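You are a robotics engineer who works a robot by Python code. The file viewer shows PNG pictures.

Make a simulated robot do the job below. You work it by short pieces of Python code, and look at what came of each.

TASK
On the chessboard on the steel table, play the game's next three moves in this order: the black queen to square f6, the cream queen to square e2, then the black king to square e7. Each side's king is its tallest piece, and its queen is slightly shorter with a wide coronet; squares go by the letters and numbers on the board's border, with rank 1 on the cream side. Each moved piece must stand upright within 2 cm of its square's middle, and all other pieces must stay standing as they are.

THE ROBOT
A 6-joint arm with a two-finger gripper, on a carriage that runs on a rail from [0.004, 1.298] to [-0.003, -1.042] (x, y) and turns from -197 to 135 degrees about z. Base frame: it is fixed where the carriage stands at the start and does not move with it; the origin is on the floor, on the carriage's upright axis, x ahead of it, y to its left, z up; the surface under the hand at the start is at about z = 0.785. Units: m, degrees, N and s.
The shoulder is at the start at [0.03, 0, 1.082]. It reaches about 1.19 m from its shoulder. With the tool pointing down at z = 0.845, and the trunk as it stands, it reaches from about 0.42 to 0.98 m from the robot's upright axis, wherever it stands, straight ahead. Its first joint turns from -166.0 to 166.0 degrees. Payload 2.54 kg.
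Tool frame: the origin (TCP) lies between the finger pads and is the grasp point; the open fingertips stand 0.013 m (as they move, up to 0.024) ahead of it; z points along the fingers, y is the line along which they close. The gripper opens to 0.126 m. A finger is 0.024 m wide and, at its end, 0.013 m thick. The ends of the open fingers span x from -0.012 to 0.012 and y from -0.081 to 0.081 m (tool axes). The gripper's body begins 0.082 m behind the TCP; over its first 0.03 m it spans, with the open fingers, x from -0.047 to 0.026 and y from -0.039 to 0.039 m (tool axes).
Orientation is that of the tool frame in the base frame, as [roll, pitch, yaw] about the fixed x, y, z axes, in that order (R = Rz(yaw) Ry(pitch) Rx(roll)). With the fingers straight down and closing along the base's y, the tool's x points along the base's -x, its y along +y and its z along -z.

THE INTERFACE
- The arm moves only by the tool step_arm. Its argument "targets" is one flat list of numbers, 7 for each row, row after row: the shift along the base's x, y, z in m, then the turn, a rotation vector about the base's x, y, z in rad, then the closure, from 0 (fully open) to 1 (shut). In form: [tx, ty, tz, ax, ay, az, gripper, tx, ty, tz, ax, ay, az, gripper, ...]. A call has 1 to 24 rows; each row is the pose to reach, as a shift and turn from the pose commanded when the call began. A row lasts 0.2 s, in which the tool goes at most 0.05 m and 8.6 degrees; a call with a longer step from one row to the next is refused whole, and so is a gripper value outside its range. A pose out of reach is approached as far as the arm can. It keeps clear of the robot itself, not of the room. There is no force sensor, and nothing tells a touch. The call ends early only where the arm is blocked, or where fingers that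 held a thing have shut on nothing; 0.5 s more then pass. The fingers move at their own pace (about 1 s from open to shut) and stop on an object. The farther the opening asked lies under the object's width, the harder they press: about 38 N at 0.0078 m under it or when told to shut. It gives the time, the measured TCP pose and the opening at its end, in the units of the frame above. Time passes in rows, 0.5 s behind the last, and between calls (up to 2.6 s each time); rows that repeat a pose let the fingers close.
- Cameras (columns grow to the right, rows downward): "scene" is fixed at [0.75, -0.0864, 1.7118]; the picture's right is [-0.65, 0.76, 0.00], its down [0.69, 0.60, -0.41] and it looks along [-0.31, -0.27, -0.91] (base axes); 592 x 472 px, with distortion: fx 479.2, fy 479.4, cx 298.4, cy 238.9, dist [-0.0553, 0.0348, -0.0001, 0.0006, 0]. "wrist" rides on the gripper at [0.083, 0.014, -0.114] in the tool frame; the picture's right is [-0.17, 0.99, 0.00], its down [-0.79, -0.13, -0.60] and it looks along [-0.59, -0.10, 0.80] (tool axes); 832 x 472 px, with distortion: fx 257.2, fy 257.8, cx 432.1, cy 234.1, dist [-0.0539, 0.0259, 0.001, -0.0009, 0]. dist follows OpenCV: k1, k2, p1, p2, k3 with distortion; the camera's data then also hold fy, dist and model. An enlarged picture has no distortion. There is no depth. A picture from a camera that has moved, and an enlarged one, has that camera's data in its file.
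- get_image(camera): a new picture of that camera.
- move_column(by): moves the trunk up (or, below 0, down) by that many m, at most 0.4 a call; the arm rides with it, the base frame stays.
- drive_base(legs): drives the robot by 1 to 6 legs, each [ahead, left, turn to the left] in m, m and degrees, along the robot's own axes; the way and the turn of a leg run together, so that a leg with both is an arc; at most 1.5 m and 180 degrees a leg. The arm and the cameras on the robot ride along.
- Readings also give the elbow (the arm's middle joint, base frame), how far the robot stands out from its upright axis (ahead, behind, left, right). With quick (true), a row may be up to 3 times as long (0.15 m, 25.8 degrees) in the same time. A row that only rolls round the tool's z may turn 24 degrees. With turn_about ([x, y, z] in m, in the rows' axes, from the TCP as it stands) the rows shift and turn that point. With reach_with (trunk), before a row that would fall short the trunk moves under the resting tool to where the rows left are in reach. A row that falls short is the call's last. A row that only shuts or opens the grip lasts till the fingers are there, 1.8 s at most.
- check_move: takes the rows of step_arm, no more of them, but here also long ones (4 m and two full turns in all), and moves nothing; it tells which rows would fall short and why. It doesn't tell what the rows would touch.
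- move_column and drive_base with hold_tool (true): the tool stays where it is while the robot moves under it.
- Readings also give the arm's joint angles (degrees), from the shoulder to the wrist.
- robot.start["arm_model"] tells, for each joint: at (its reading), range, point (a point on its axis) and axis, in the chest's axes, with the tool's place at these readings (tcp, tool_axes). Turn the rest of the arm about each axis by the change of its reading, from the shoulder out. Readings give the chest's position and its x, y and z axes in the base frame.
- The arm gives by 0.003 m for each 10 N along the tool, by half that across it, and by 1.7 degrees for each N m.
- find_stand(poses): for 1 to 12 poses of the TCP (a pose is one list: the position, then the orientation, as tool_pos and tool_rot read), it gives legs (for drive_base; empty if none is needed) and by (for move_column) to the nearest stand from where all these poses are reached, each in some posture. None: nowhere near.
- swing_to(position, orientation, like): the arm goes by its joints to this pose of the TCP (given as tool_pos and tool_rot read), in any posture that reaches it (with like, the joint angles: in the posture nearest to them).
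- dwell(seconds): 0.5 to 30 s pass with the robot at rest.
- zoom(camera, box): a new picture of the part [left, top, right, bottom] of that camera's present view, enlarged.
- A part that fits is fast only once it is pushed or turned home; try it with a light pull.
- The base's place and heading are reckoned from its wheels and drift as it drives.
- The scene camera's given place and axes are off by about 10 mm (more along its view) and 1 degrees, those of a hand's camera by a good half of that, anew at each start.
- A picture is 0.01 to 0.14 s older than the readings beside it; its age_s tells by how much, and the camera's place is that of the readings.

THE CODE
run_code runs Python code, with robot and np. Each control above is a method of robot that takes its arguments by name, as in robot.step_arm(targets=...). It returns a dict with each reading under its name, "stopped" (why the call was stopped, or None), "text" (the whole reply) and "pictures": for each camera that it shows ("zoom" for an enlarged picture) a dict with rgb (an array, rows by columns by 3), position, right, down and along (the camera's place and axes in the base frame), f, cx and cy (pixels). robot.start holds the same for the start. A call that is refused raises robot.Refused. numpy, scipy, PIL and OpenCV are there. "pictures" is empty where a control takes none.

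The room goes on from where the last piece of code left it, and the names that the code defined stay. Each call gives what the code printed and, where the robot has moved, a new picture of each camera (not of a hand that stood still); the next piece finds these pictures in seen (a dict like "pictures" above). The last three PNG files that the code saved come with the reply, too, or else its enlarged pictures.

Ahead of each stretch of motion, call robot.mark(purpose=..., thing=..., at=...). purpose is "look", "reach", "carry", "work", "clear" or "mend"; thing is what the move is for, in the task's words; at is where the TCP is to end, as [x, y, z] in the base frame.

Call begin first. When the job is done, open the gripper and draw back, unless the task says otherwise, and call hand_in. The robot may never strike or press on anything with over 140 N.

Request:
begin()

```text
The code runs in /workdir/runs/start0.
t: 0.0
tool_pos: [0.2623, -0.4181, 0.9938]
tool_rot: [180.0, 0.1, -180.0]
width: 0.1249
joint angles: [61.0, 11.1, 0.0, 134.9, 0.0, 90.0, -61.0]
elbow: [0.071, -0.0724, 1.5216]
trunk travel left (down, up): [-0.302, 0.188]
robot x, y, heading: [0.0018, 0.0036, -0.0]
stands out: [0.313, 0.238, 1.528, 1.273]
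chest position: [-0.0005, 0.001, 1.0813]
chest axes: [[1.0, 0.0, 0.0], [0.0, 1.0, 0.0], [0.0, 0.0, 1.0]]
at 0 s; pictures: scene, wrist
```

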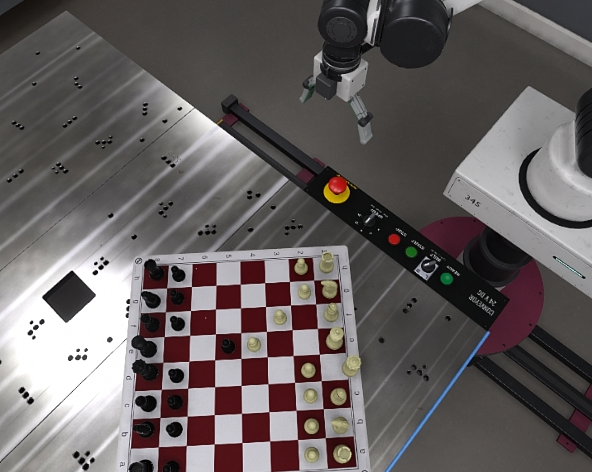

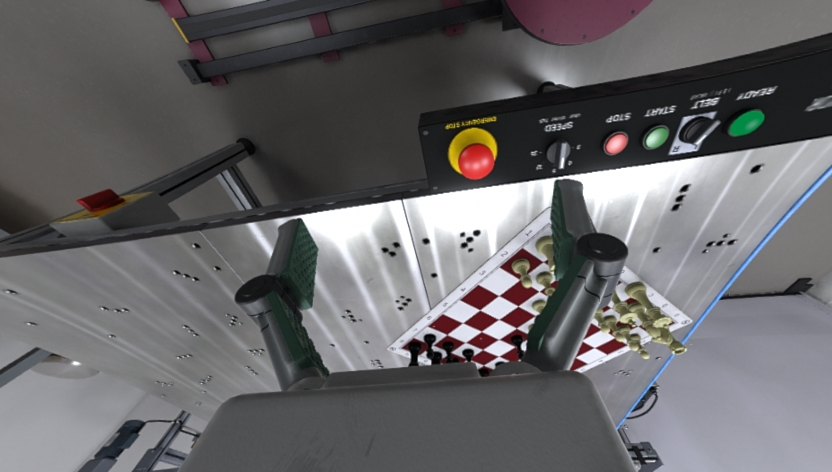

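```python
import numpy as np, cv2
from PIL import Image
print(robot.start.keys())
for k,v in robot.start.items():
    if k!='pictures': print(k,v)
for c,p in robot.start['pictures'].items():
    print(c,{k:v for k,v in p.items() if k!='rgb'})
r=robot.zoom(camera='scene',box=[100,230,390,472])
print(r['text'])
z=r['pictures']['zoom']; print({k:v for k,v in z.items() if k!='rgb'}, z['rgb'].shape)
```

```text
dict_keys(['stopped', 'text', 't', 'tool_pos', 'tool_rot', 'width', 'joint angles', 'elbow', 'trunk travel left (down, up)', 'robot x, y, heading', 'stands out', 'chest position', 'chest axes', 'pictures', 'arm_model'])
stopped None
text t: 0.0
tool_pos: [0.2623, -0.4181, 0.9938]
tool_rot: [180.0, 0.1, -180.0]
width: 0.1249
joint angles: [61.0, 11.1, 0.0, 134.9, 0.0, 90.0, -61.0]
elbow: [0.071, -0.0724, 1.5216]
trunk travel left (down, up): [-0.302, 0.188]
robot x, y, heading: [0.0018, 0.0036, -0.0]
stands out: [0.313, 0.238, 1.528, 1.273]
chest position: [-0.0005, 0.001, 1.0813]
chest axes: [[1.0, 0.0, 0.0], [0.0, 1.0, 0.0], [0.0, 0.0, 1.0]]
t 0.0
tool_pos [0.2623, -0.4181, 0.9938]
tool_rot [180.0, 0.1, -180.0]
width 0.1249
joint angles [61.0, 11.1, 0.0, 134.9, 0.0, 90.0, -61.0]
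elbow [0.071, -0.0724, 1.5216]
trunk travel left (down, up) [-0.302, 0.188]
robot x, y, heading [0.0018, 0.0036, -0.0]
stands out [0.313, 0.238, 1.528, 1.273]
chest position [-0.0005, 0.001, 1.0813]
chest axes [[1.0, 0.0, 0.0], [0.0, 1.0, 0.0], [0.0, 0.0, 1.0]]
arm_model {'at': [60.99, 11.06, 0.0, 134.9, -0.01, 89.99, -60.99], 'range': [[-164.0, 164.0], [-52.0, 84.0], [0.0, 0.0], [28.0, 167.0], [-164.0, 164.0], [-115.0, 115.0], [-172.0, 172.0]], 'point': [[0.03, 0.0, -0.178], [0.03, 0.0, 0.0], [0.0425, -0.0225, 0.1317], [0.0716, -0.075, 0.4389], [0.2134, -0.3307, 0.1475], [0.2619, -0.4182, 0.1475], [0.2619, -0.4182, 0.0825]], 'axis': [[0.0, 0.0, -1.0], [0.0, 0.0, 0.0], [0.0, 0.0, 0.0], [0.0, 0.0, 0.0], [0.4849, -0.8746, 0.0], [0.8746, 0.4849, -0.0001], [-0.0001, -0.0002, -1.0]], 'slides': [False, False, False, False, False, False, False], 'tcp': [0.2619, -0.4182, -0.0882], 'tool_axes': [[-1.0, 0.0002, 0.0001], [0.0001, 1.0, -0.0002], [-0.0001, -0.0002, -1.0]]}
scene {'position': array([ 0.75  , -0.0864,  1.7118]), 'right': array([-0.6544,  0.7561,  0.    ]), 'down': array([ 0.6902,  0.5974, -0.4083]), 'along': array([-0.3087, -0.2672, -0.9129]), 'f': 479.2, 'cx': 298.4, 'cy': 238.9, 'fy': 479.4, 'dist': array([-0.0553,  0.0348, -0.0001,  0.0006,  0.    ]), 'model': 'radial', 'age_s': 0.083}
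wrist {'position': array([ 0.1801, -0.4048,  1.108 ]), 'right': array([1.652e-01, 9.863e-01, 2.000e-04]), 'down': array([ 0.7908, -0.1327,  0.5975]), 'along': array([ 0.5893, -0.0986, -0.8019]), 'f': 257.2, 'cx': 432.1, 'cy': 234.1, 'fy': 257.8, 'dist': array([-0.0539,  0.0259,  0.001 , -0.0009,  0.    ]), 'model': 'radial', 'age_s': 0.037}
1.93 times; it has an f, cx and cy of its own
{'position': array([ 0.75  , -0.0864,  1.7118]), 'right': array([-0.6544,  0.7561,  0.    ]), 'down': array([ 0.6902,  0.5974, -0.4083]), 'along': array([-0.3087, -0.2672, -0.9129]), 'f': 926.9, 'cx': 401.7, 'cy': 17.3, 'age_s': 0.083} (476, 592, 3)
at 0 s; pictures: 002_zoom.png
```

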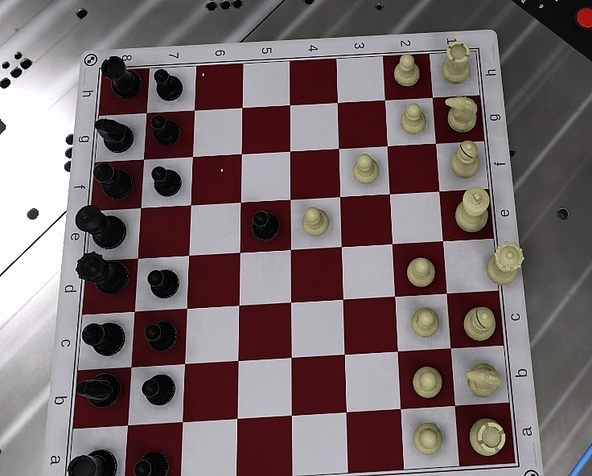

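```python
Z={}
def zz(name,box,cam='scene'):
    r=robot.zoom(camera=cam,box=box)
    z=r['pictures']['zoom']; Z[name]=z
    print(name,r['text'],z['f'],z['cx'],z['cy'],z['rgb'].shape)
    return z
zz('b',[115,310,215,390]); zz('w',[280,310,380,390]); zz('bb',[110,240,250,352])
```

```text
b 5.80 times; it has an f, cx and cy of its own 2778.6 1077.1 -412.0 (476, 592, 3)
w 5.88 times; it has an f, cx and cy of its own 2819.9 108.8 -418.5 (476, 592, 3)
bb 4.17 times; it has an f, cx and cy of its own 1997.5 794.0 -2.5 (476, 592, 3)
at 0 s; pictures: 003_zoom.png, 004_zoom.png, 005_zoom.png
```

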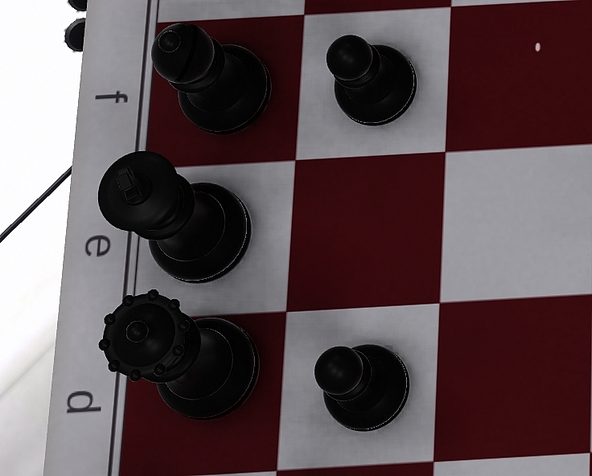

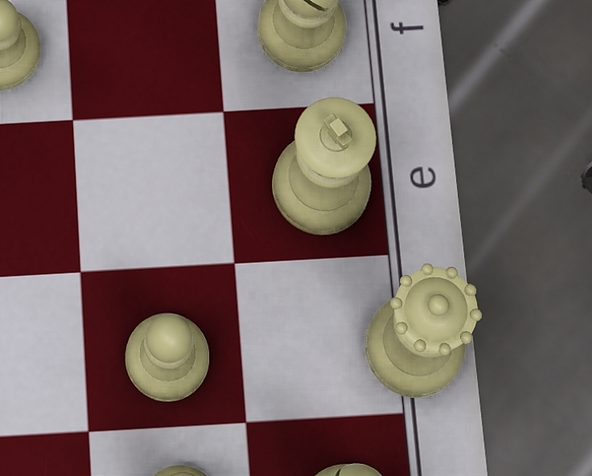

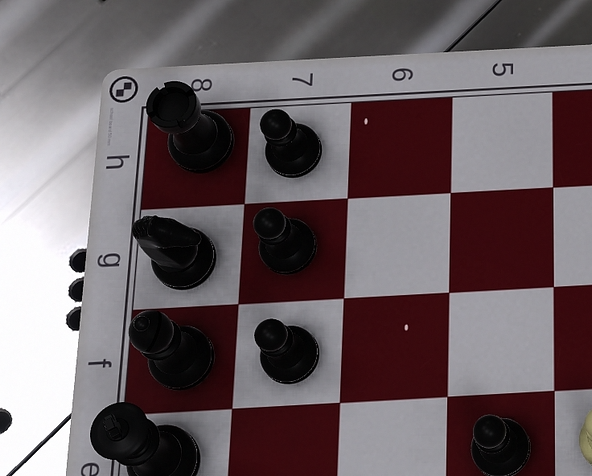

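```python
def ray(p,uv):
    uv=np.atleast_2d(np.array(uv,float))
    K=np.array([[p['f'],0,p['cx']],[0,p.get('fy',p['f']),p['cy']],[0,0,1]])
    d=np.array(p.get('dist',np.zeros(5)),float)
    n=cv2.undistortPoints(uv.reshape(-1,1,2),K,d).reshape(-1,2)
    v=n[:,:1]*np.array(p['right'])+n[:,1:]*np.array(p['down'])+np.array(p['along'])
    return v/np.linalg.norm(v,axis=1,keepdims=True)
def onz(p,uv,z):
    v=ray(p,uv); o=np.array(p['position'])
    return o+v*((z-o[2])/v[:,2:3])
def proj(p,X):
    X=np.atleast_2d(np.array(X,float))-np.array(p['position'])
    c=np.stack([X@np.array(p['right']),X@np.array(p['down']),X@np.array(p['along'])],1)
    K=np.array([[p['f'],0,p['cx']],[0,p.get('fy',p['f']),p['cy']],[0,0,1]])
    d=np.array(p.get('dist',np.zeros(5)),float)
    return cv2.projectPoints(c,np.zeros(3),np.zeros(3),K,d)[0].reshape(-1,2)
zz('full',[100,230,390,472])
zz('wr1',[370,190,700,377],'wrist')
zz('wr2',[420,240,560,360],'wrist')
z=Z['full']
print(onz(z,[[148.5,68],[429,56],[451,414],[130,423]],0.785))
```

```text
full 1.93 times; it has an f, cx and cy of its own 926.9 401.7 17.3 (476, 592, 3)
wr1 2.45 times; it has an f, cx and cy of its own 630.6 154.2 114.1 (474, 832, 3)
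wr2 3.88 times; it has an f, cx and cy of its own 996.7 186.2 -23.0 (474, 832, 3)
[[ 0.6586457  -0.52348867  0.785     ]
 [ 0.45185572 -0.30564334  0.785     ]
 [ 0.70900433 -0.06194926  0.785     ]
 [ 0.9072557  -0.27942858  0.785     ]]
at 0 s; pictures: 006_zoom.png, 007_zoom.png, 008_zoom.png
```

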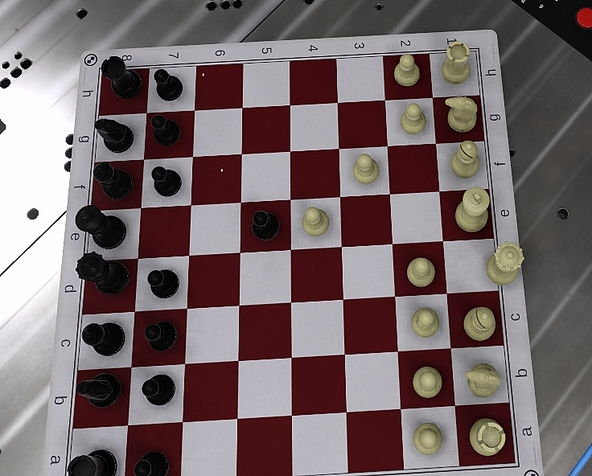

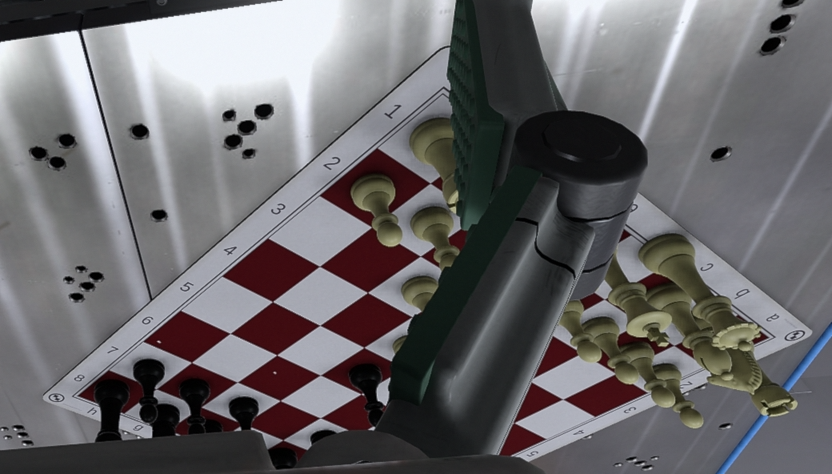

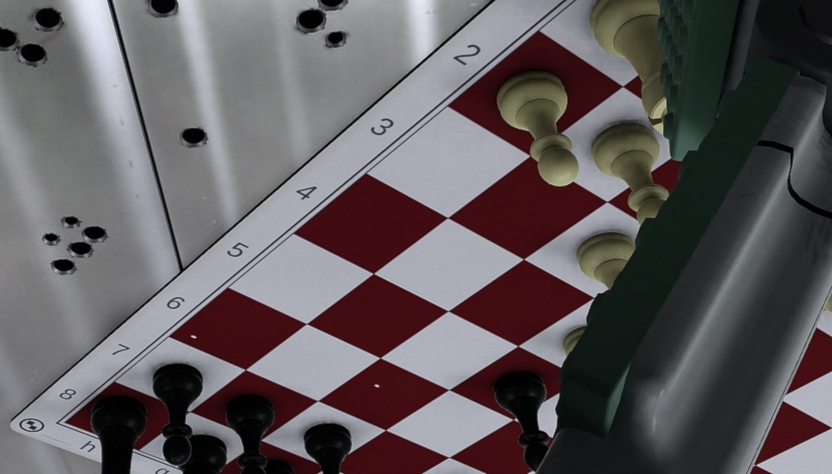

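```python
from scipy.optimize import least_squares
from scipy.spatial.transform import Rotation as Rot
def corners(p,H,win=4,ij=None,tol=2.5,show=None):
    g=cv2.cvtColor(p['rgb'],cv2.COLOR_RGB2GRAY); h,w=g.shape
    out=[]
    for i in range(1,8):
        for j in range(1,8):
            def Hm(a,b):
                if callable(H): return H(a,b)
                q=H@np.array([a,b,1.]); return q[:2]/q[2]
            q=Hm(i,j)
            if not(win+3<q[0]<w-win-3 and win+3<q[1]<h-win-3): continue
            c=cv2.cornerSubPix(g,np.array([[q]],np.float32),(win,win),(-1,-1),(3,40,0.01))[0,0]
            if np.linalg.norm(c-q)>tol: continue
            ok=True
            for a,b in[(1,1),(-1,-1),(1,-1),(-1,1)]:
              for s in (0.09,0.16):
                s_=Hm(i+a*s,j+b*s)+c-q
                x,y=int(round(s_[0])),int(round(s_[1]))
                if not(0<=x<w and 0<=y<h): ok=False;continue
                col=p['rgb'][y,x].astype(float)
                dark=((i+(a-1)//2)+(j+(b-1)//2))%2==0
                if dark and not(col[0]>1.6*col[1] and col[0]>25): ok=False
                if not dark and not(col.min()>80 and col[2]>0.92*col[0]): ok=False
            if ok: out.append((i,j,c[0],c[1]))
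    out=np.array(out)
    if show:
        im=p['rgb'].copy()
        for i,j,u,v in out: cv2.circle(im,(int(round(u)),int(round(v))),3,(0,255,0),1)
        Image.fromarray(im).save(show)
    return out
H,_=cv2.findHomography(np.array([[8,7],[8,1],[1,1],[1,7]],float),np.array([[148.5,68],[429,56],[456,411],[130,423]]))
cs=corners(Z['full'],H,tol=4)
H,_=cv2.findHomography(cs[:,:2],cs[:,2:]); cs=corners(Z['full'],H,show='a.png')
Hw,_=cv2.findHomography(np.array([[8,1],[8,5],[6,5],[6,2],[7,3]],float),np.array([[540,31],[230,288],[381,357],[607,202],[449,217]]))
cw=corners(Z['wr2'],Hw,tol=4,show='b.png')
print(len(cs),len(cw))
def B(par,ij):
    x,y,z,th,s=par
    ij=np.atleast_2d(np.array(ij,float))-4
    return np.stack([x+s*(ij[:,0]*np.cos(th)-ij[:,1]*np.sin(th)),y+s*(ij[:,0]*np.sin(th)+ij[:,1]*np.cos(th)),z+0*ij[:,0]],1)
for nm,c in(('full',cs),('wr2',cw)):
    f=lambda q:(proj(Z[nm],B([q[0],q[1],0.785,q[2],q[3]],c[:,:2]))-c[:,2:]).ravel()
    s=least_squares(f,[0.7,-0.27,-2.4,0.05]); print(nm,s.x,np.degrees(s.x[2]),np.sqrt(np.mean(s.fun**2)))
f=lambda q:np.r_[(proj(Z['full'],B(q,cs[:,:2]))-cs[:,2:]).ravel(),(proj(Z['wr2'],B(q,cw[:,:2]))-cw[:,2:]).ravel()]
s=least_squares(f,[0.7,-0.27,0.785,-2.4,0.05]); print(s.x,np.sqrt(np.mean(s.fun**2)))
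```

```text
46 12
full [ 0.69775836 -0.27643902 -2.37268665  0.05000612] -135.9449310921154 0.1295001310167477
wr2 [ 0.73952623 -0.2659235  -2.36330277  0.05435184] -135.40727433106747 0.5332883989592204
[ 0.69926276 -0.2747418   0.80639399 -2.36330509  0.04953516] 2.96812901611173
at 0 s; pictures: a.png, b.png
```

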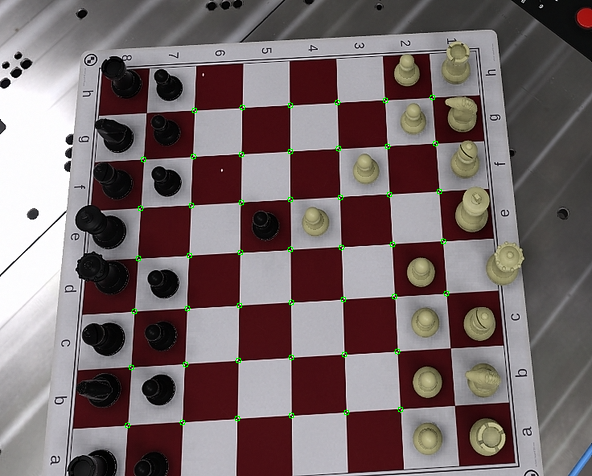

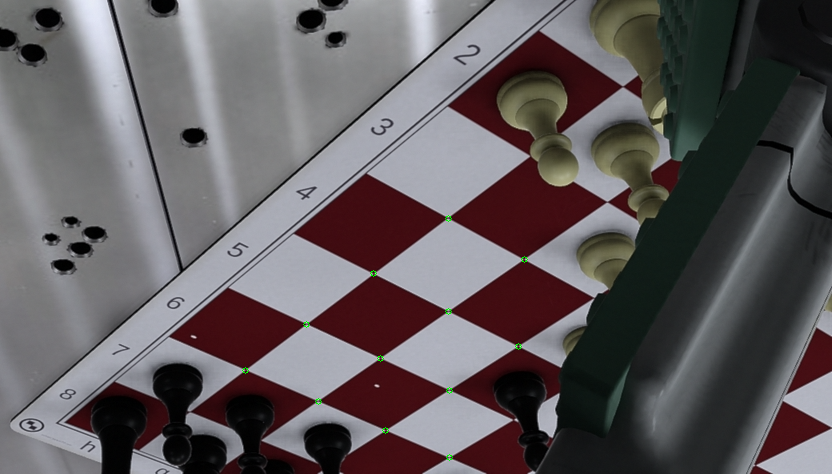

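```python
zz('g0',[280,50,400,146]); zz('fl',[215,200,375,320],'wrist'); zz('fr',[500,165,660,285],'wrist')
```

```text
g0 4.88 times; it has an f, cx and cy of its own 2339.6 91.0 930.4 (476, 592, 3)
fl 3.86 times; it has an f, cx and cy of its own 992.4 955.4 135.1 (474, 832, 3)
fr 3.84 times; it has an f, cx and cy of its own 987.4 -166.3 273.7 (474, 832, 3)
at 0 s; pictures: 009_zoom.png, 010_zoom.png, 011_zoom.png
```

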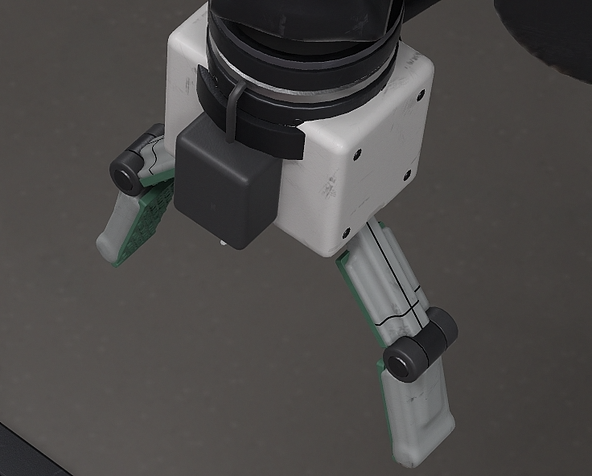

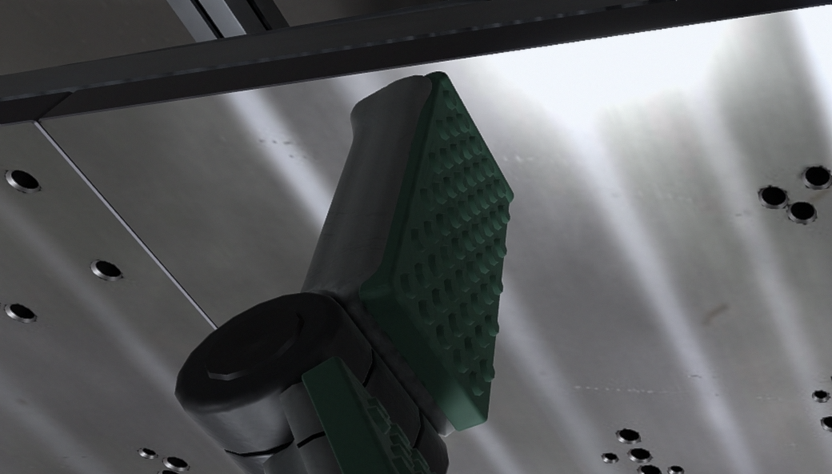

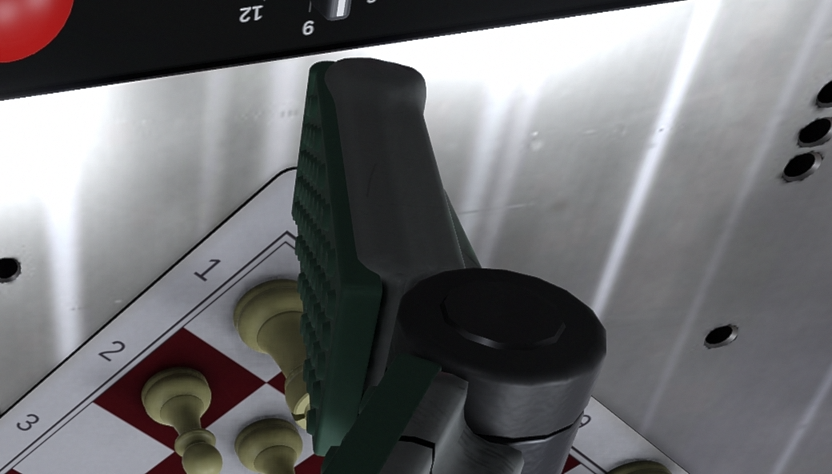

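```python
def TR(r): return np.array(r['tool_pos']),Rot.from_euler('xyz',r['tool_rot'],degrees=True).as_matrix()
p0,R0=TR(robot.start)
for nm in('g0','fl','fr'):
    for sy in(-1,1):
        for sx in (1,-1):
            print(nm,sx,sy,proj(Z[nm],p0+R0@np.array([sx*0.012,sy*0.063,0.013])).round(1))
# pad plane
def onplane(p,uv,o_,n):
    v=ray(p,uv);o=np.array(p['position']); t=((o_-o)@n)/(v@n); return o+v*t[:,None]
print(((onplane(Z['fl'],[[443,70],[514,195],[487,423],[385,280]],p0+R0@np.array([0,-0.063,0]),R0[:,1])-p0)@R0).round(4))
print(((onplane(Z['fr'],[[310,62],[292,215],[315,455],[342,285]],p0+R0@np.array([0,0.063,0]),R0[:,1])-p0)@R0).round(4))
par0=np.array([0.69775836,-0.27643902,0.785,-2.37268665,0.05000612])
def toij(par,X):
    x,y,z,th,s=par; d=np.atleast_2d(X)[:,:2]-[x,y]
    return np.stack([d@[np.cos(th),np.sin(th)],d@[-np.sin(th),np.cos(th)]],1)/s+4
for nm,im,b,t in(('bq','b',(207,367),(137,331)),('bk','b',(200,232),(125,181)),('wq','w',(414.5,347),(438,304)),('wk','w',(321.5,186),(339,127)),('pawn d7','b',(365,387),(338,370))):
    P=onz(Z[im],b,0.785+0.004)[0]
    v=ray(Z[im],t)[0];o=Z[im]['position']; k=((P-o)[:2]@v[:2])/(v[:2]@v[:2]); T=o+k*v
    print(nm,P.round(4),toij(par0,P).round(2),'h',T[2]-0.785,(T-P)[:2].round(4))
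```

```text
g0 1 -1 [[163.1 218.2]]
g0 -1 -1 [[123.7 254.6]]
g0 1 1 [[415.3 388.5]]
g0 -1 1 [[376.5 427.7]]
fl 1 -1 [[536.7  67. ]]
fl -1 -1 [[596.3 187.1]]
fl 1 1 [[1389.6  -58.9]]
fl -1 1 [[1375.2   82.6]]
fr 1 -1 [[-582.9  205.9]]
fr -1 -1 [[-523.6  325.4]]
fr 1 1 [[265.7  80.7]]
fr -1 1 [[251.4 221.5]]
[[ 0.0246 -0.063  -0.0071]
 [ 0.0033 -0.063  -0.007 ]
 [-0.0116 -0.063  -0.0346]
 [ 0.0142 -0.063  -0.0346]]
[[ 0.021   0.063  -0.0003]
 [-0.0016  0.063  -0.0008]
 [-0.031   0.063  -0.018 ]
 [-0.0012  0.063  -0.0173]]
bq [ 0.8306 -0.3886  0.789 ] [[3.65 7.46]] h 0.07668406972003272 [0.0003 0.0001]
bk [ 0.803  -0.4229  0.789 ] [[4.52 7.57]] h 0.0829416896825359 [0. 0.]
wq [ 0.5767 -0.1072  0.789 ] [[ 3.39 -0.12]] h 0.08042618075325414 [ 0.0001 -0.0007]
wk [ 0.5562 -0.1621  0.789 ] [[4.44 0.39]] h 0.08665105431639208 [ 0.0002 -0.0004]
pawn d7 [ 0.8015 -0.3454  0.789 ] [[3.47 6.43]] h 0.03994785297444481 [-0. -0.]
at 0 s; pictures: none, as the robot has not moved
```

```python
def Ryaw(a): return Rot.from_euler('z',a,degrees=True)*Rot.from_matrix(np.diag([-1.,1,-1]))
def pose(p,a): return list(map(float,p))+list(map(float,Ryaw(a).as_euler('xyz',degrees=True)))
sq=lambda par,n:B(par,[['abcdefgh'.index(n[0])+.5,int(n[1])-.5]])[0]
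for n in('d8','f6','e2','e8','e7'): print(n,sq(par0,n))
P=[pose([0.8306,-0.3886,z],44) for z in(0.86,0.99)]+[pose([0.803,-0.423,z],44) for z in(0.86,0.99)]+[pose([0.5767,-0.107,z],-46) for z in(0.86,0.99)]
print(robot.find_stand(poses=P)['text'])
rows=[]
for p,a in(([0.8306,-0.3886,0.97],44),([0.8306,-0.3886,0.86],44),([0.8306,-0.3886,0.99],44),([0.696,-0.383,0.86],44),([0.5767,-0.107,0.97],-46),([0.5767,-0.107,0.86],-46),([0.803,-0.423,0.98],44)):
    rows+=list(np.array(p)-p0)+[0,0,np.radians(a),0.6]
print(robot.check_move(targets=[float(x) for x in rows])['text'])
```

```text
d8 [ 0.8374284  -0.38483612  0.785     ]
f6 [ 0.69600897 -0.38250359  0.785     ]
e2 [ 0.59286005 -0.20397991  0.785     ]
e8 [ 0.80149041 -0.41960784  0.785     ]
e7 [ 0.76671868 -0.38366986  0.785     ]
legs: [[-0.0008, -0.3026, 0.0]]
by: 0.0
every row is in reach
at 0 s; pictures: scene, wrist
```

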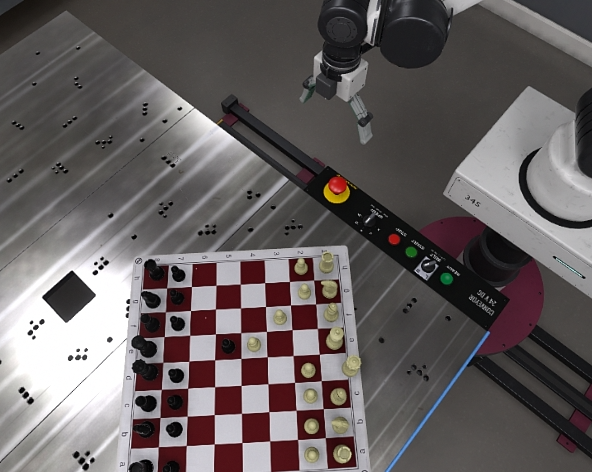

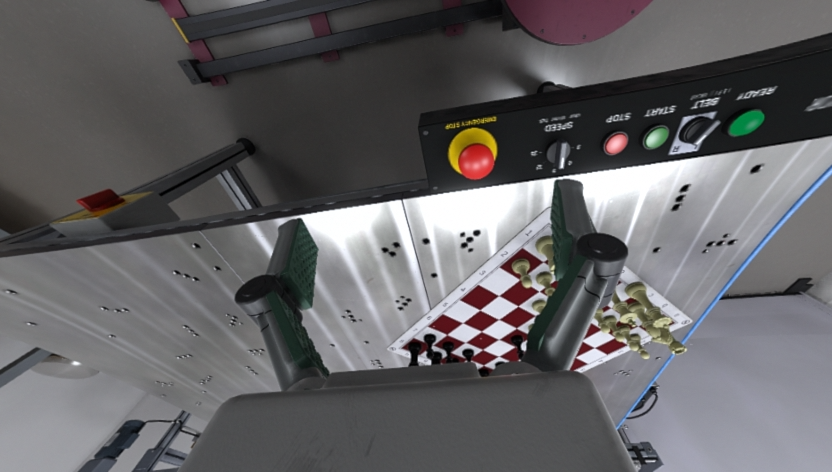

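```python
for dx in(0.01,0.02,0.035,0.05):
    rows=[]
    for p,a in(([0.8306+dx,-0.3886-dx/2,0.97],44),([0.8306+dx,-0.3886-dx/2,0.85],44),([0.8306+dx,-0.3886-dx/2,0.99],44)):
        rows+=list(np.array(p)-p0)+[0,0,np.radians(a),0.6]
    print(dx,robot.check_move(targets=[float(x) for x in rows])['text'])
zz('ref1',[110,360,250,472]); zz('ref2',[250,360,390,472]); zz('ref3',[240,240,380,352])
```

```text
0.01 every row is in reach
0.02 every row is in reach
0.035 every row is in reach
0.05 every row is in reach
ref1 4.12 times; it has an f, cx and cy of its own 1973.5 791.1 -500.6 (476, 592, 3)
ref2 4.16 times; it has an f, cx and cy of its own 1992.0 205.2 -504.9 (476, 592, 3)
ref3 4.21 times; it has an f, cx and cy of its own 2017.5 247.0 -3.3 (476, 592, 3)
at 0 s; pictures: scene, wrist, 019_zoom.png, 020_zoom.png, 021_zoom.png
```

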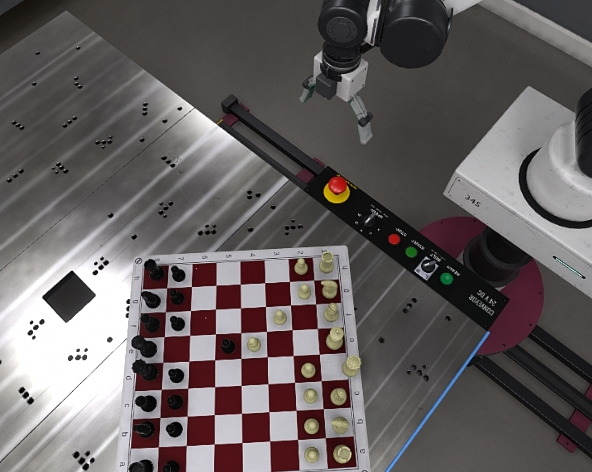

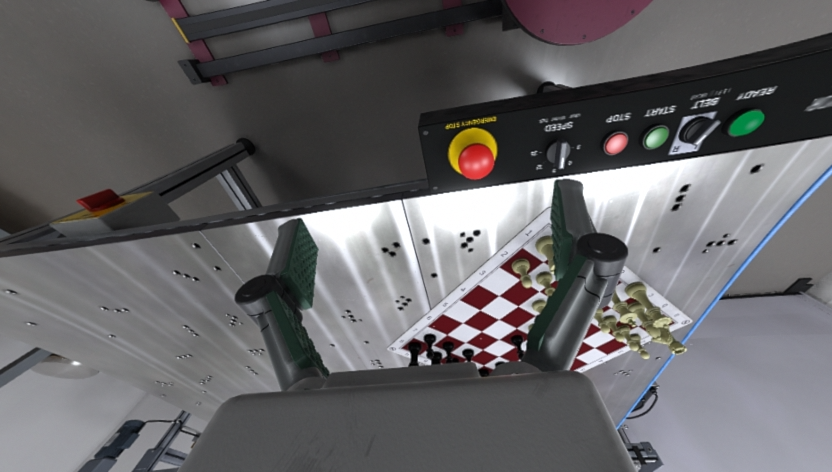

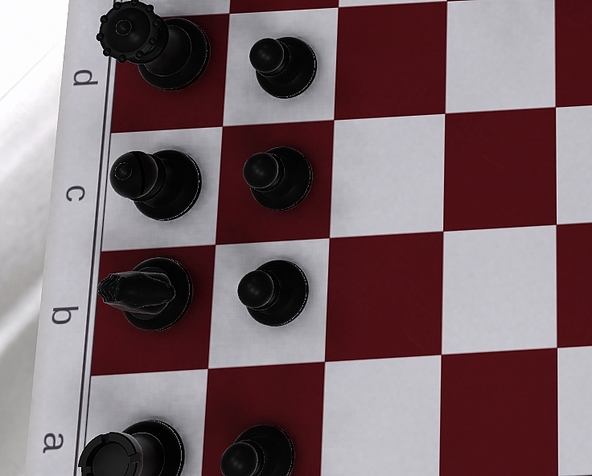

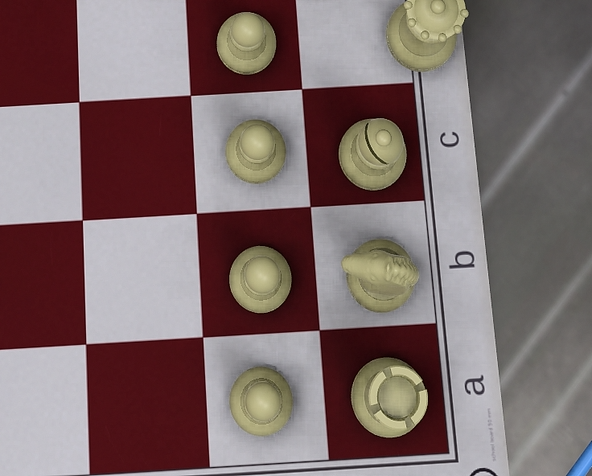

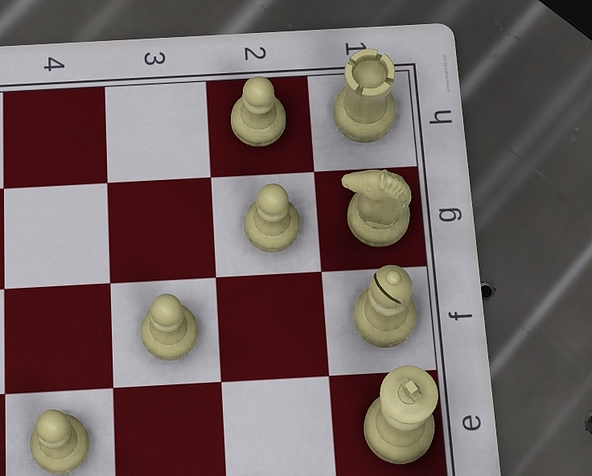

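```python
cmd={'p':np.array([0.2619,-0.4177,0.9935]),'a':0.0,'g':0.0}
def send(P,A,G):
    rows=[]
    for p,a,g in zip(P,A,G):
        rows+=list(np.array(p)-cmd['p'])+[0,0,np.radians(a-cmd['a']),g]
    r=robot.step_arm(targets=[float(x) for x in rows])
    cmd.update(p=np.array(P[-1],float),a=float(A[-1]),g=float(G[-1]))
    print(r['text']); print('cmd',cmd)
    return r
def ease(n):
    t=np.arange(1,n+1)/n; return t*t*(3-2*t)
def line(p,a=None,g=None,n=8):
    a=cmd['a'] if a is None else a; g=cmd['g'] if g is None else g
    s=ease(n)
    return [cmd['p']+(np.array(p)-cmd['p'])*k for k in s],[cmd['a']+(a-cmd['a'])*k for k in s],[cmd['g']+(g-cmd['g'])*k for k in s]
robot.mark(purpose='reach',thing='black queen',at=[0.831,-0.386,0.865])
r1=send(*line([0.831,-0.386,0.955],44.3,0.6,n=19))
```

```text
t: 4.5
tool_pos: [0.831, -0.3865, 0.956]
tool_rot: [179.8, -0.1, -135.9]
width: 0.0485
joint angles: [25.8, 61.2, 0.0, 105.0, 0.0, 90.2, -69.8]
elbow: [0.3828, -0.1701, 1.2989]
joints allow a turn about the tool's z of: [240.0, -100.0]
trunk travel left (down, up): [-0.302, 0.188]
robot x, y, heading: [0.0018, 0.0036, -0.0]
stands out: [0.883, 0.238, 1.528, 1.273]
chest position: [-0.0005, 0.001, 1.0813]
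chest axes: [[1.0, 0.0, 0.0], [0.0, 1.0, 0.0], [0.0, 0.0, 1.0]]
cmd {'p': array([ 0.831, -0.386,  0.955]), 'a': 44.3, 'g': 0.6}
at 4 s; pictures: scene, wrist
```

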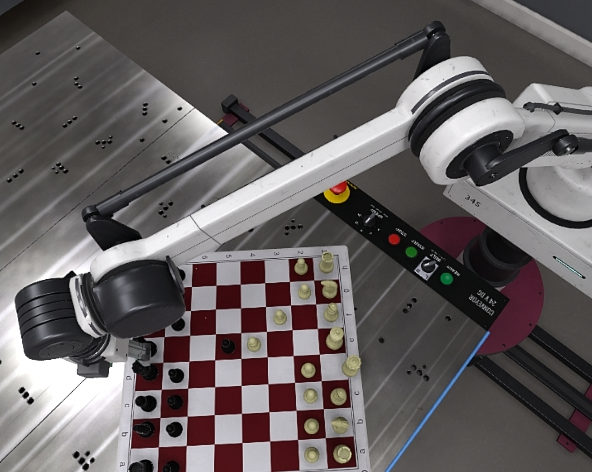

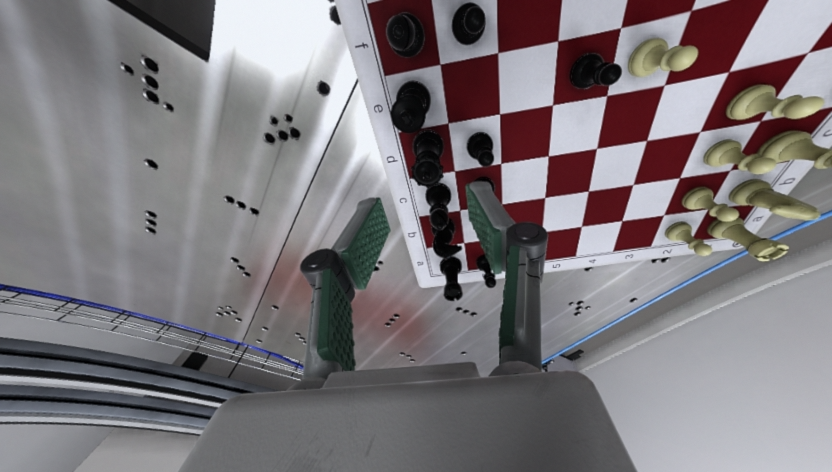

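```python
W1=seen['wrist']; Z['W1']=W1
zz('w1a',[340,0,700,204],'wrist'); zz('w1b',[300,70,560,300],'wrist'); zz('s1',[90,310,190,390])
```

```text
w1a 2.24 times; it has an f, cx and cy of its own 576.6 212.1 541.0 (474, 832, 3)
w1b 2.01 times; it has an f, cx and cy of its own 518.1 419.7 339.2 (474, 832, 3)
s1 5.78 times; it has an f, cx and cy of its own 2767.4 1220.8 -410.3 (476, 592, 3)
at 4 s; pictures: 025_zoom.png, 026_zoom.png, 027_zoom.png
```

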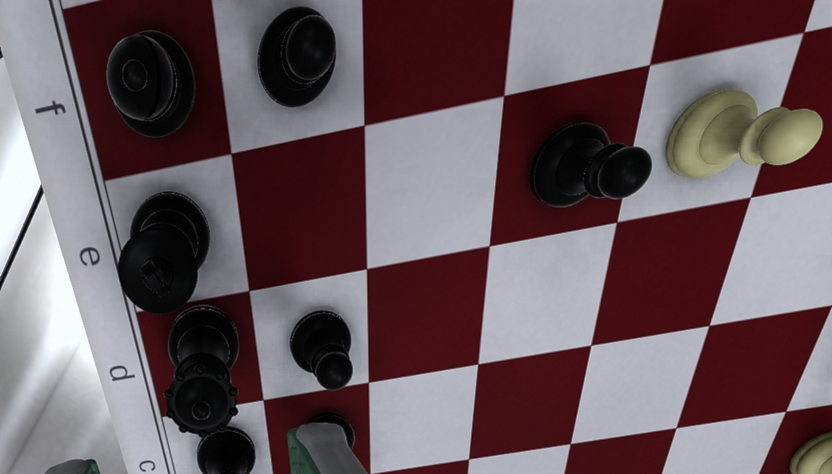

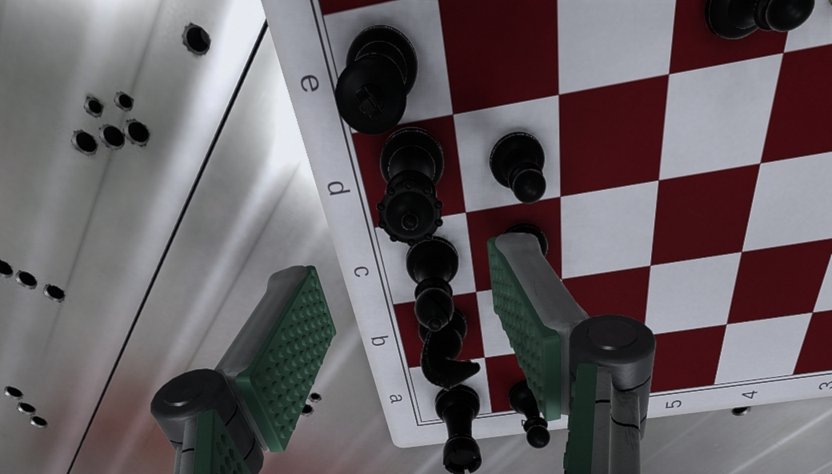

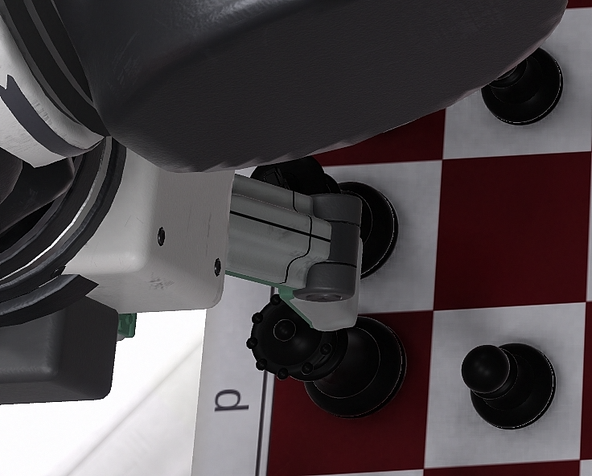

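```python
Ct=np.array([0.083,0.014,-0.114])
w0=robot.start['pictures']['wrist']
def camR(p): return np.stack([p['right'],p['down'],p['along']],1)
p1,R1=TR(r1)
print(R0.T@camR(w0),R0.T@(w0['position']-p0)); print(R1.T@camR(W1),R1.T@(W1['position']-p1))
Mt=Rot.from_matrix([R0.T@camR(w0),R1.T@camR(W1)]).mean().as_matrix(); Ct=(R0.T@(w0['position']-p0)+R1.T@(W1['position']-p1))/2
H1,_=cv2.findHomography(np.array([[5,7],[5,4],[3,4],[3,6]],float),np.array([[231,153],[650,65],[591,346],[369,383]]))
c1a=corners(Z['w1a'],H1,tol=4)
OBS={'full':('s',cs),'wr2':('w0',cw),'w1a':('w1',c1a)}
def adj(p,e,n=None):
    q=dict(p); R=camR(p); o=np.array(p['position'])
    o=o+R@e[:3]; R=R@Rot.from_rotvec(e[3:]).as_matrix()
    if n is not None: o=o+n[:3]; R=Rot.from_rotvec(n[3:]).as_matrix()@R
    q.update(position=o,right=R[:,0],down=R[:,1],along=R[:,2]); return q
SOL={}
def unpack(x,keys):
    S={'par':x[:5],'es':x[5:11],'ew':x[11:17],'n':{k:x[17+6*i:23+6*i] for i,k in enumerate(keys)},'ex':x[17+6*len(keys):]}; return S
def cam(nm,k,S=None):
    S=S or SOL
    return adj(Z[nm],S['es']) if k=='s' else adj(Z[nm],S['ew'],S['n'].get(k))
def bundle(extra=None,ex0=[]):
    keys=sorted({k for k,_ in OBS.values() if k!='s'})
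    def f(x):
        S=unpack(x,keys); r=[]
        for nm,(k,c) in OBS.items(): r.append((proj(cam(nm,k,S),B(S['par'],c[:,:2]))-c[:,2:]).ravel()/0.3)
        r+= [S['es'][:3]/[0.007,0.007,0.012],S['es'][3:]/np.radians(0.7),S['ew'][:3]/0.004,S['ew'][3:]/np.radians(0.45)]
        for k in keys: r+=[S['n'][k][:3]/0.0006,S['n'][k][3:]/np.radians(0.1)]
        if extra: r.append(extra(S))
        return np.concatenate(r)
    x0=np.r_[par0,np.zeros(12+6*len(keys)),ex0]
    s=least_squares(f,x0,x_scale=0.01); sd=np.sqrt(np.diag(np.linalg.inv(s.jac.T@s.jac)))
    SOL.update(unpack(s.x,keys))
    np.set_printoptions(suppress=True,precision=4,linewidth=150)
    print('par',SOL['par'],np.degrees(SOL['par'][3]),'sd',sd[:5]); print('es',SOL['es'],'ew',SOL['ew'],'sd',sd[11:17]); print(SOL['n'],'ex',SOL['ex'],'rms',np.sqrt(np.mean(s.fun**2)))
bundle()
def addobs(nm,k,win=4,show=None,tol=3):
    c=corners(Z[nm],lambda a,b:proj(cam(nm,k),B(SOL['par'],[[a,b]]))[0],win=win,tol=tol,show=show)
    print(nm,len(c))
    if len(c): OBS[nm]=(k,c)
addobs('W1','w1',3,'a.png'); addobs('w1b','w1'); addobs('wr1','w0',3,'b.png')
for n in('ref1','ref2','ref3','bb'): addobs(n,'s')
bundle()
```

```text
[[-1.65200097e-01 -7.91841629e-01 -5.87899524e-01]
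 [ 9.86300000e-01 -1.32700000e-01 -9.86000000e-02]
 [ 8.83285507e-05 -5.96118884e-01  8.02927301e-01]] [ 0.08200056  0.0133     -0.11434329]
[[-1.65757813e-01 -7.90443652e-01 -5.89746644e-01]
 [ 9.86103520e-01 -1.32575945e-01 -9.93518607e-02]
 [ 3.52839282e-04 -5.98046914e-01  8.01429999e-01]] [ 0.08342298  0.01322962 -0.11260908]
par [ 0.6984 -0.279   0.8016 -2.3691  0.0501] -135.739085004883 sd [0.0026 0.0028 0.0042 0.0042 0.0002]
es [ 0.0018 -0.0049 -0.0167  0.0038 -0.0048 -0.0018] ew [ 0.001   0.0001  0.003   0.0084 -0.0054  0.0018] sd [0.0036 0.0035 0.0035 0.0015 0.0027 0.0035]
{'w0': array([ 0.0001, -0.    , -0.0001, -0.0007,  0.0003,  0.0002]), 'w1': array([-0.    ,  0.    ,  0.0001,  0.0003,  0.0005, -0.0004])} ex [] rms 0.43442509701660953
W1 23
w1b 12
wr1 14
ref1 12
ref2 9
ref3 9
bb 11
par [ 0.6986 -0.2789  0.8016 -2.3691  0.0501] -135.73881778541767 sd [0.0026 0.0028 0.0042 0.0041 0.0002]
es [ 0.0025 -0.0062 -0.0161  0.0025 -0.0057 -0.0016] ew [ 0.0009  0.0001  0.0032  0.0082 -0.005   0.0019] sd [0.0036 0.0035 0.0034 0.0013 0.0027 0.0035]
{'w0': array([ 0.0001, -0.    , -0.0001, -0.0007,  0.0005,  0.0003]), 'w1': array([-0.    ,  0.    ,  0.0001,  0.0005,  0.0004, -0.0005])} ex [] rms 0.7262691053895649
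at 4 s; pictures: a.png, b.png
```

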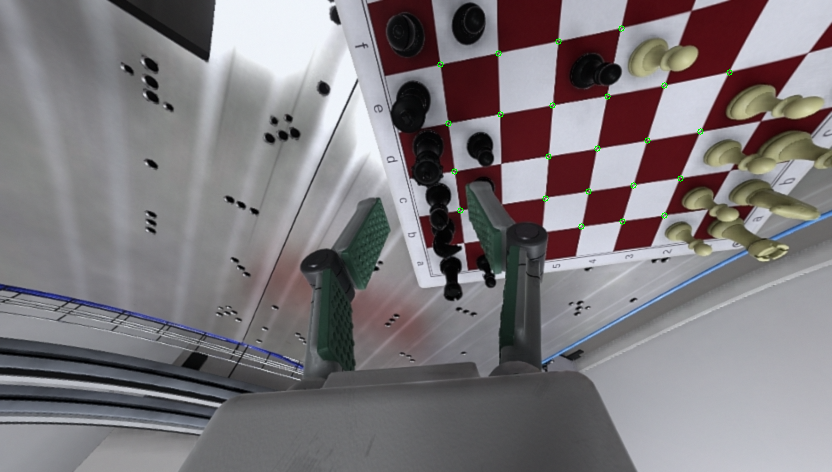

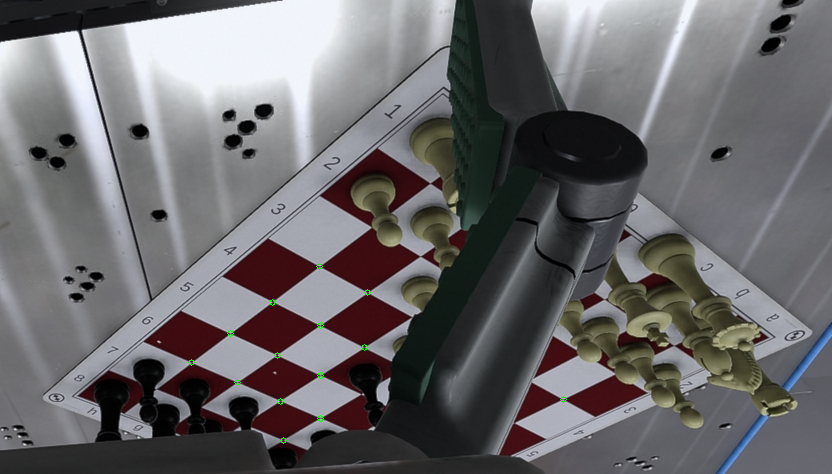

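```python
zz('fl1',[290,190,400,300],'wrist'); zz('fr1',[450,172,560,282],'wrist'); zz('wq1',[690,70,832,270],'wrist')
```

```text
fl1 4.25 times; it has an f, cx and cy of its own 1092.6 790.4 190.1 (474, 832, 3)
fr1 4.25 times; it has an f, cx and cy of its own 1093.5 101.3 267.9 (474, 832, 3)
wq1 2.31 times; it has an f, cx and cy of its own 594.0 -241.6 388.9 (474, 832, 3)
at 4 s; pictures: 028_zoom.png, 029_zoom.png, 030_zoom.png
```

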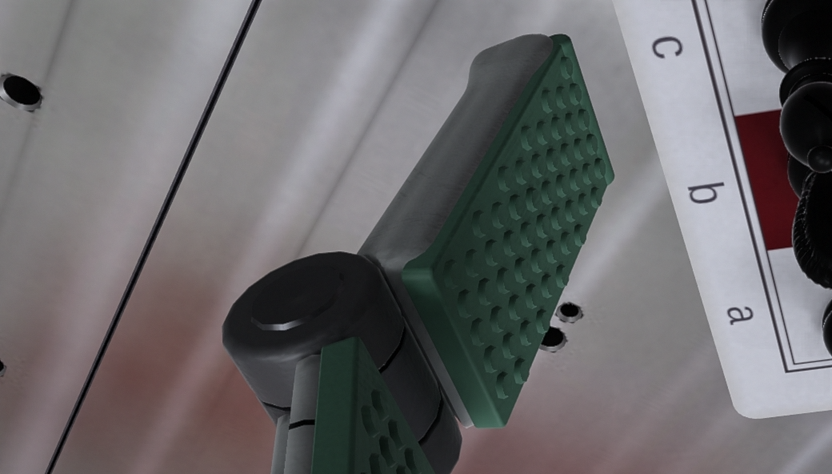

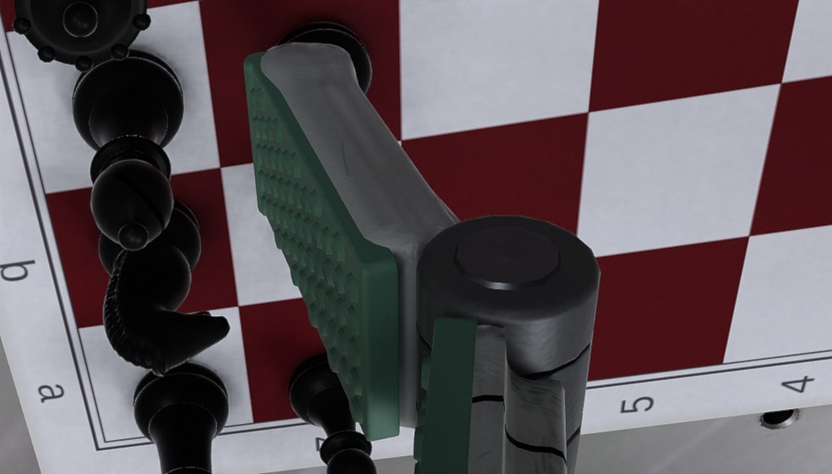

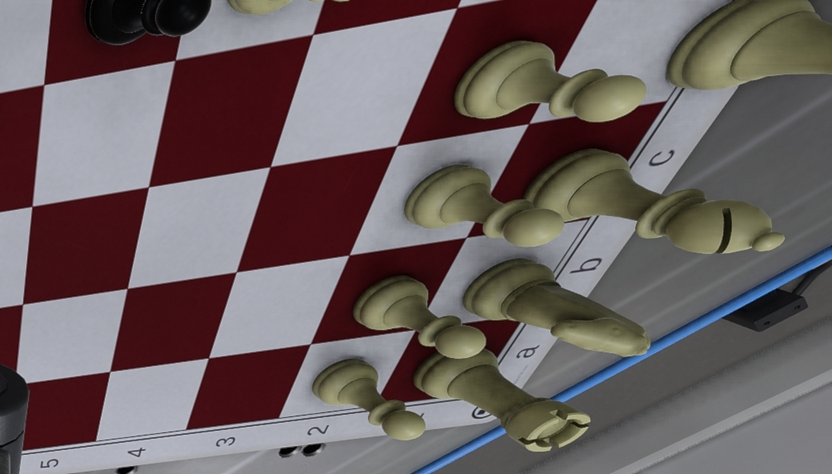

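```python
POSE={'w0':(p0,R0),'w1':(p1,R1)}
def toolcam(nm,S=None):
    S=S or SOL
    q=dict(Z[nm]); q.update(position=Ct,right=Mt[:,0],down=Mt[:,1],along=Mt[:,2]); return adj(q,S['ew'])
PADS=[('fl',-1,0,[[443,71],[514,195],[487,423],[385,280]]),('fr',1,0,[[310,64],[292,215],[315,455],[342,285]]),
('fl1',-1,1,[[568,36],[614,180],[505,427],[432,268]]),('fr1',1,1,[[245,57],[259,208],[368,440],[362,265]])]
def extra(S):
    ex=S['ex']; w=ex[0]; r=[]
    for nm,sy,st,uv in PADS:
        yt,zt,yr,zr=ex[1+4*st:5+4*st]
        X=[[w,sy*yt,zt],[-w,sy*yt,zt],[-w,sy*yr,zr],[w,sy*yr,zr]]
        r.append((proj(toolcam(nm,S),X)-uv).ravel()/2)
    r.append([(ex[2]-0.0125)/0.0015,(w-0.011)/0.001])
    return np.concatenate(r)
ex0=[0.011,0.068,0.013,0.06,-0.02,0.02,0.022,0.03,-0.015]
bundle(extra,ex0); print(extra(SOL).round(1))
ex=SOL['ex']
for st in(0,1):
    yt,zt,yr,zr=ex[1+4*st:5+4*st]; print('len',np.hypot(yt-yr,zt-zr),'ang',np.degrees(np.arctan2(yt-yr,zt-zr)),'mid',yt+yr)
```

```text
par [ 0.6991 -0.2748  0.8023 -2.3655  0.0498] -135.53441794816473 sd [0.0012 0.0007 0.0024 0.0017 0.0001]
es [ 0.0051 -0.0027 -0.0124  0.0025 -0.0071 -0.0049] ew [ 0.0048  0.0024  0.0061  0.0082 -0.0025 -0.0012] sd [0.0003 0.0009 0.0026 0.0013 0.0015 0.0011]
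{'w0': array([ 0.    , -0.0002, -0.0002, -0.0009,  0.0005, -0.0001]), 'w1': array([-0.    ,  0.0001,  0.0002,  0.0005,  0.0004, -0.0009])} ex [ 0.012   0.0699  0.0122  0.0559 -0.0335  0.0248  0.0218  0.031  -0.0256] rms 0.7174106796219436
[ 0.5  0.1 -0.1  0.5 -0.4 -0.4  1.3  1.   0.3 -0.1 -0.1 -0.4 -0.3  0.1  0.8 -0.5 -0.1 -0.1 -0.1 -1.1  0.1 -0.2 -1.1 -0.2 -0.2  0.4  0.3  0.8 -0.4
  0.6 -0.5 -0.5 -0.2  1. ]
len 0.04779698102443284 ang 17.03331175282662 mid 0.1258491031453288
len 0.047737892633505405 ang -7.508918281609492 mid 0.055860083649536145
at 4 s; pictures: none, as the robot has not moved
```

```python
zz('q1',[385,78,465,190],'wrist')
def bright(a,g=0.5): return (255*(a/255.)**g).astype(np.uint8)
Image.fromarray(bright(Z['q1']['rgb'])[:,216:616]).resize((800,948),Image.LANCZOS).save('a.png')
def tri(obs):
    A=np.zeros((3,3));b=np.zeros(3)
    for c,uv in obs:
        v=ray(c,uv)[0];M=np.eye(3)-np.outer(v,v);A+=M;b+=M@c['position']
    X=np.linalg.solve(A,b); return X,[ (proj(c,X)[0]-uv).round(1) for c,uv in obs]
par=SOL['par']
for nm,o in(('bq',[(cam('b','s'),(137,331)),(cam('w1a','w1'),(201,410))]),('bk',[(cam('b','s'),(125,181)),(cam('w1a','w1'),(153,276))]),('pd7',[(cam('b','s'),(338,370)),(cam('w1a','w1'),(333.5,370))])):
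    X,e=tri(o); print(nm,X,toij(par,X),X[2]-par[2],e)
# rectified side views on the vertical plane through the piece's axis
def side(c,P,sc=8000,w=0.03,h=0.105):
    d=(P-c['position']);d[2]=0;d/=np.linalg.norm(d);u=np.cross(d,[0,0,1])
    xs=np.arange(-w*sc,w*sc)/sc; zs=h-np.arange(0,(h+0.015)*sc)/sc
    X=P+xs[None,:,None]*u+zs[:,None,None]*np.array([0,0,1.])
    uv=proj(c,X.reshape(-1,3)).reshape(len(zs),len(xs),2).astype(np.float32)
    im=cv2.remap(bright(c['rgb'],0.65),uv[...,0],uv[...,1],cv2.INTER_CUBIC)
    for k in range(0,11):
        y=int((h-k*0.01)*sc); cv2.line(im,(0,y),(30,y),(0,255,0),1); cv2.putText(im,str(k*10),(32,y+4),0,0.5,(0,255,0),1)
    for k in(-1,0,1):
        x=int((w+k*0.01)*sc); im[::6,x]=(0,255,255)
    print('elev',np.degrees(np.arctan2(c['position'][2]-P[2]-0.07,np.linalg.norm((c['position']-P)[:2]))))
    return im
Pq=B(par,[[3.39,-0.12]])[0];Pk=B(par,[[4.44,0.39]])[0]
Image.fromarray(np.hstack([side(cam('wr1','w0'),Pq),side(cam('wr1','w0'),Pk)])).save('b.png')
```

```text
q1 4.13 times; it has an f, cx and cy of its own 1061.2 445.4 655.3 (474, 832, 3)
bq [ 0.8324 -0.3855  0.879 ] [[3.647  7.4606]] 0.07667417334189364 [array([-0.1,  0.1]), array([ 0.2, -0.1])]
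bk [ 0.8049 -0.4213  0.8815] [[4.5456 7.5863]] 0.07917563005073325 [array([ 0.9, -0.3]), array([-0.6,  0.5])]
pd7 [ 0.8027 -0.3431  0.8414] [[3.4765 6.4354]] 0.03909396577202606 [array([ 0.3, -0.1]), array([-0.1,  0.1])]
elev 25.383034559770376
elev 27.71643225816943
at 4 s; pictures: a.png, b.png
```

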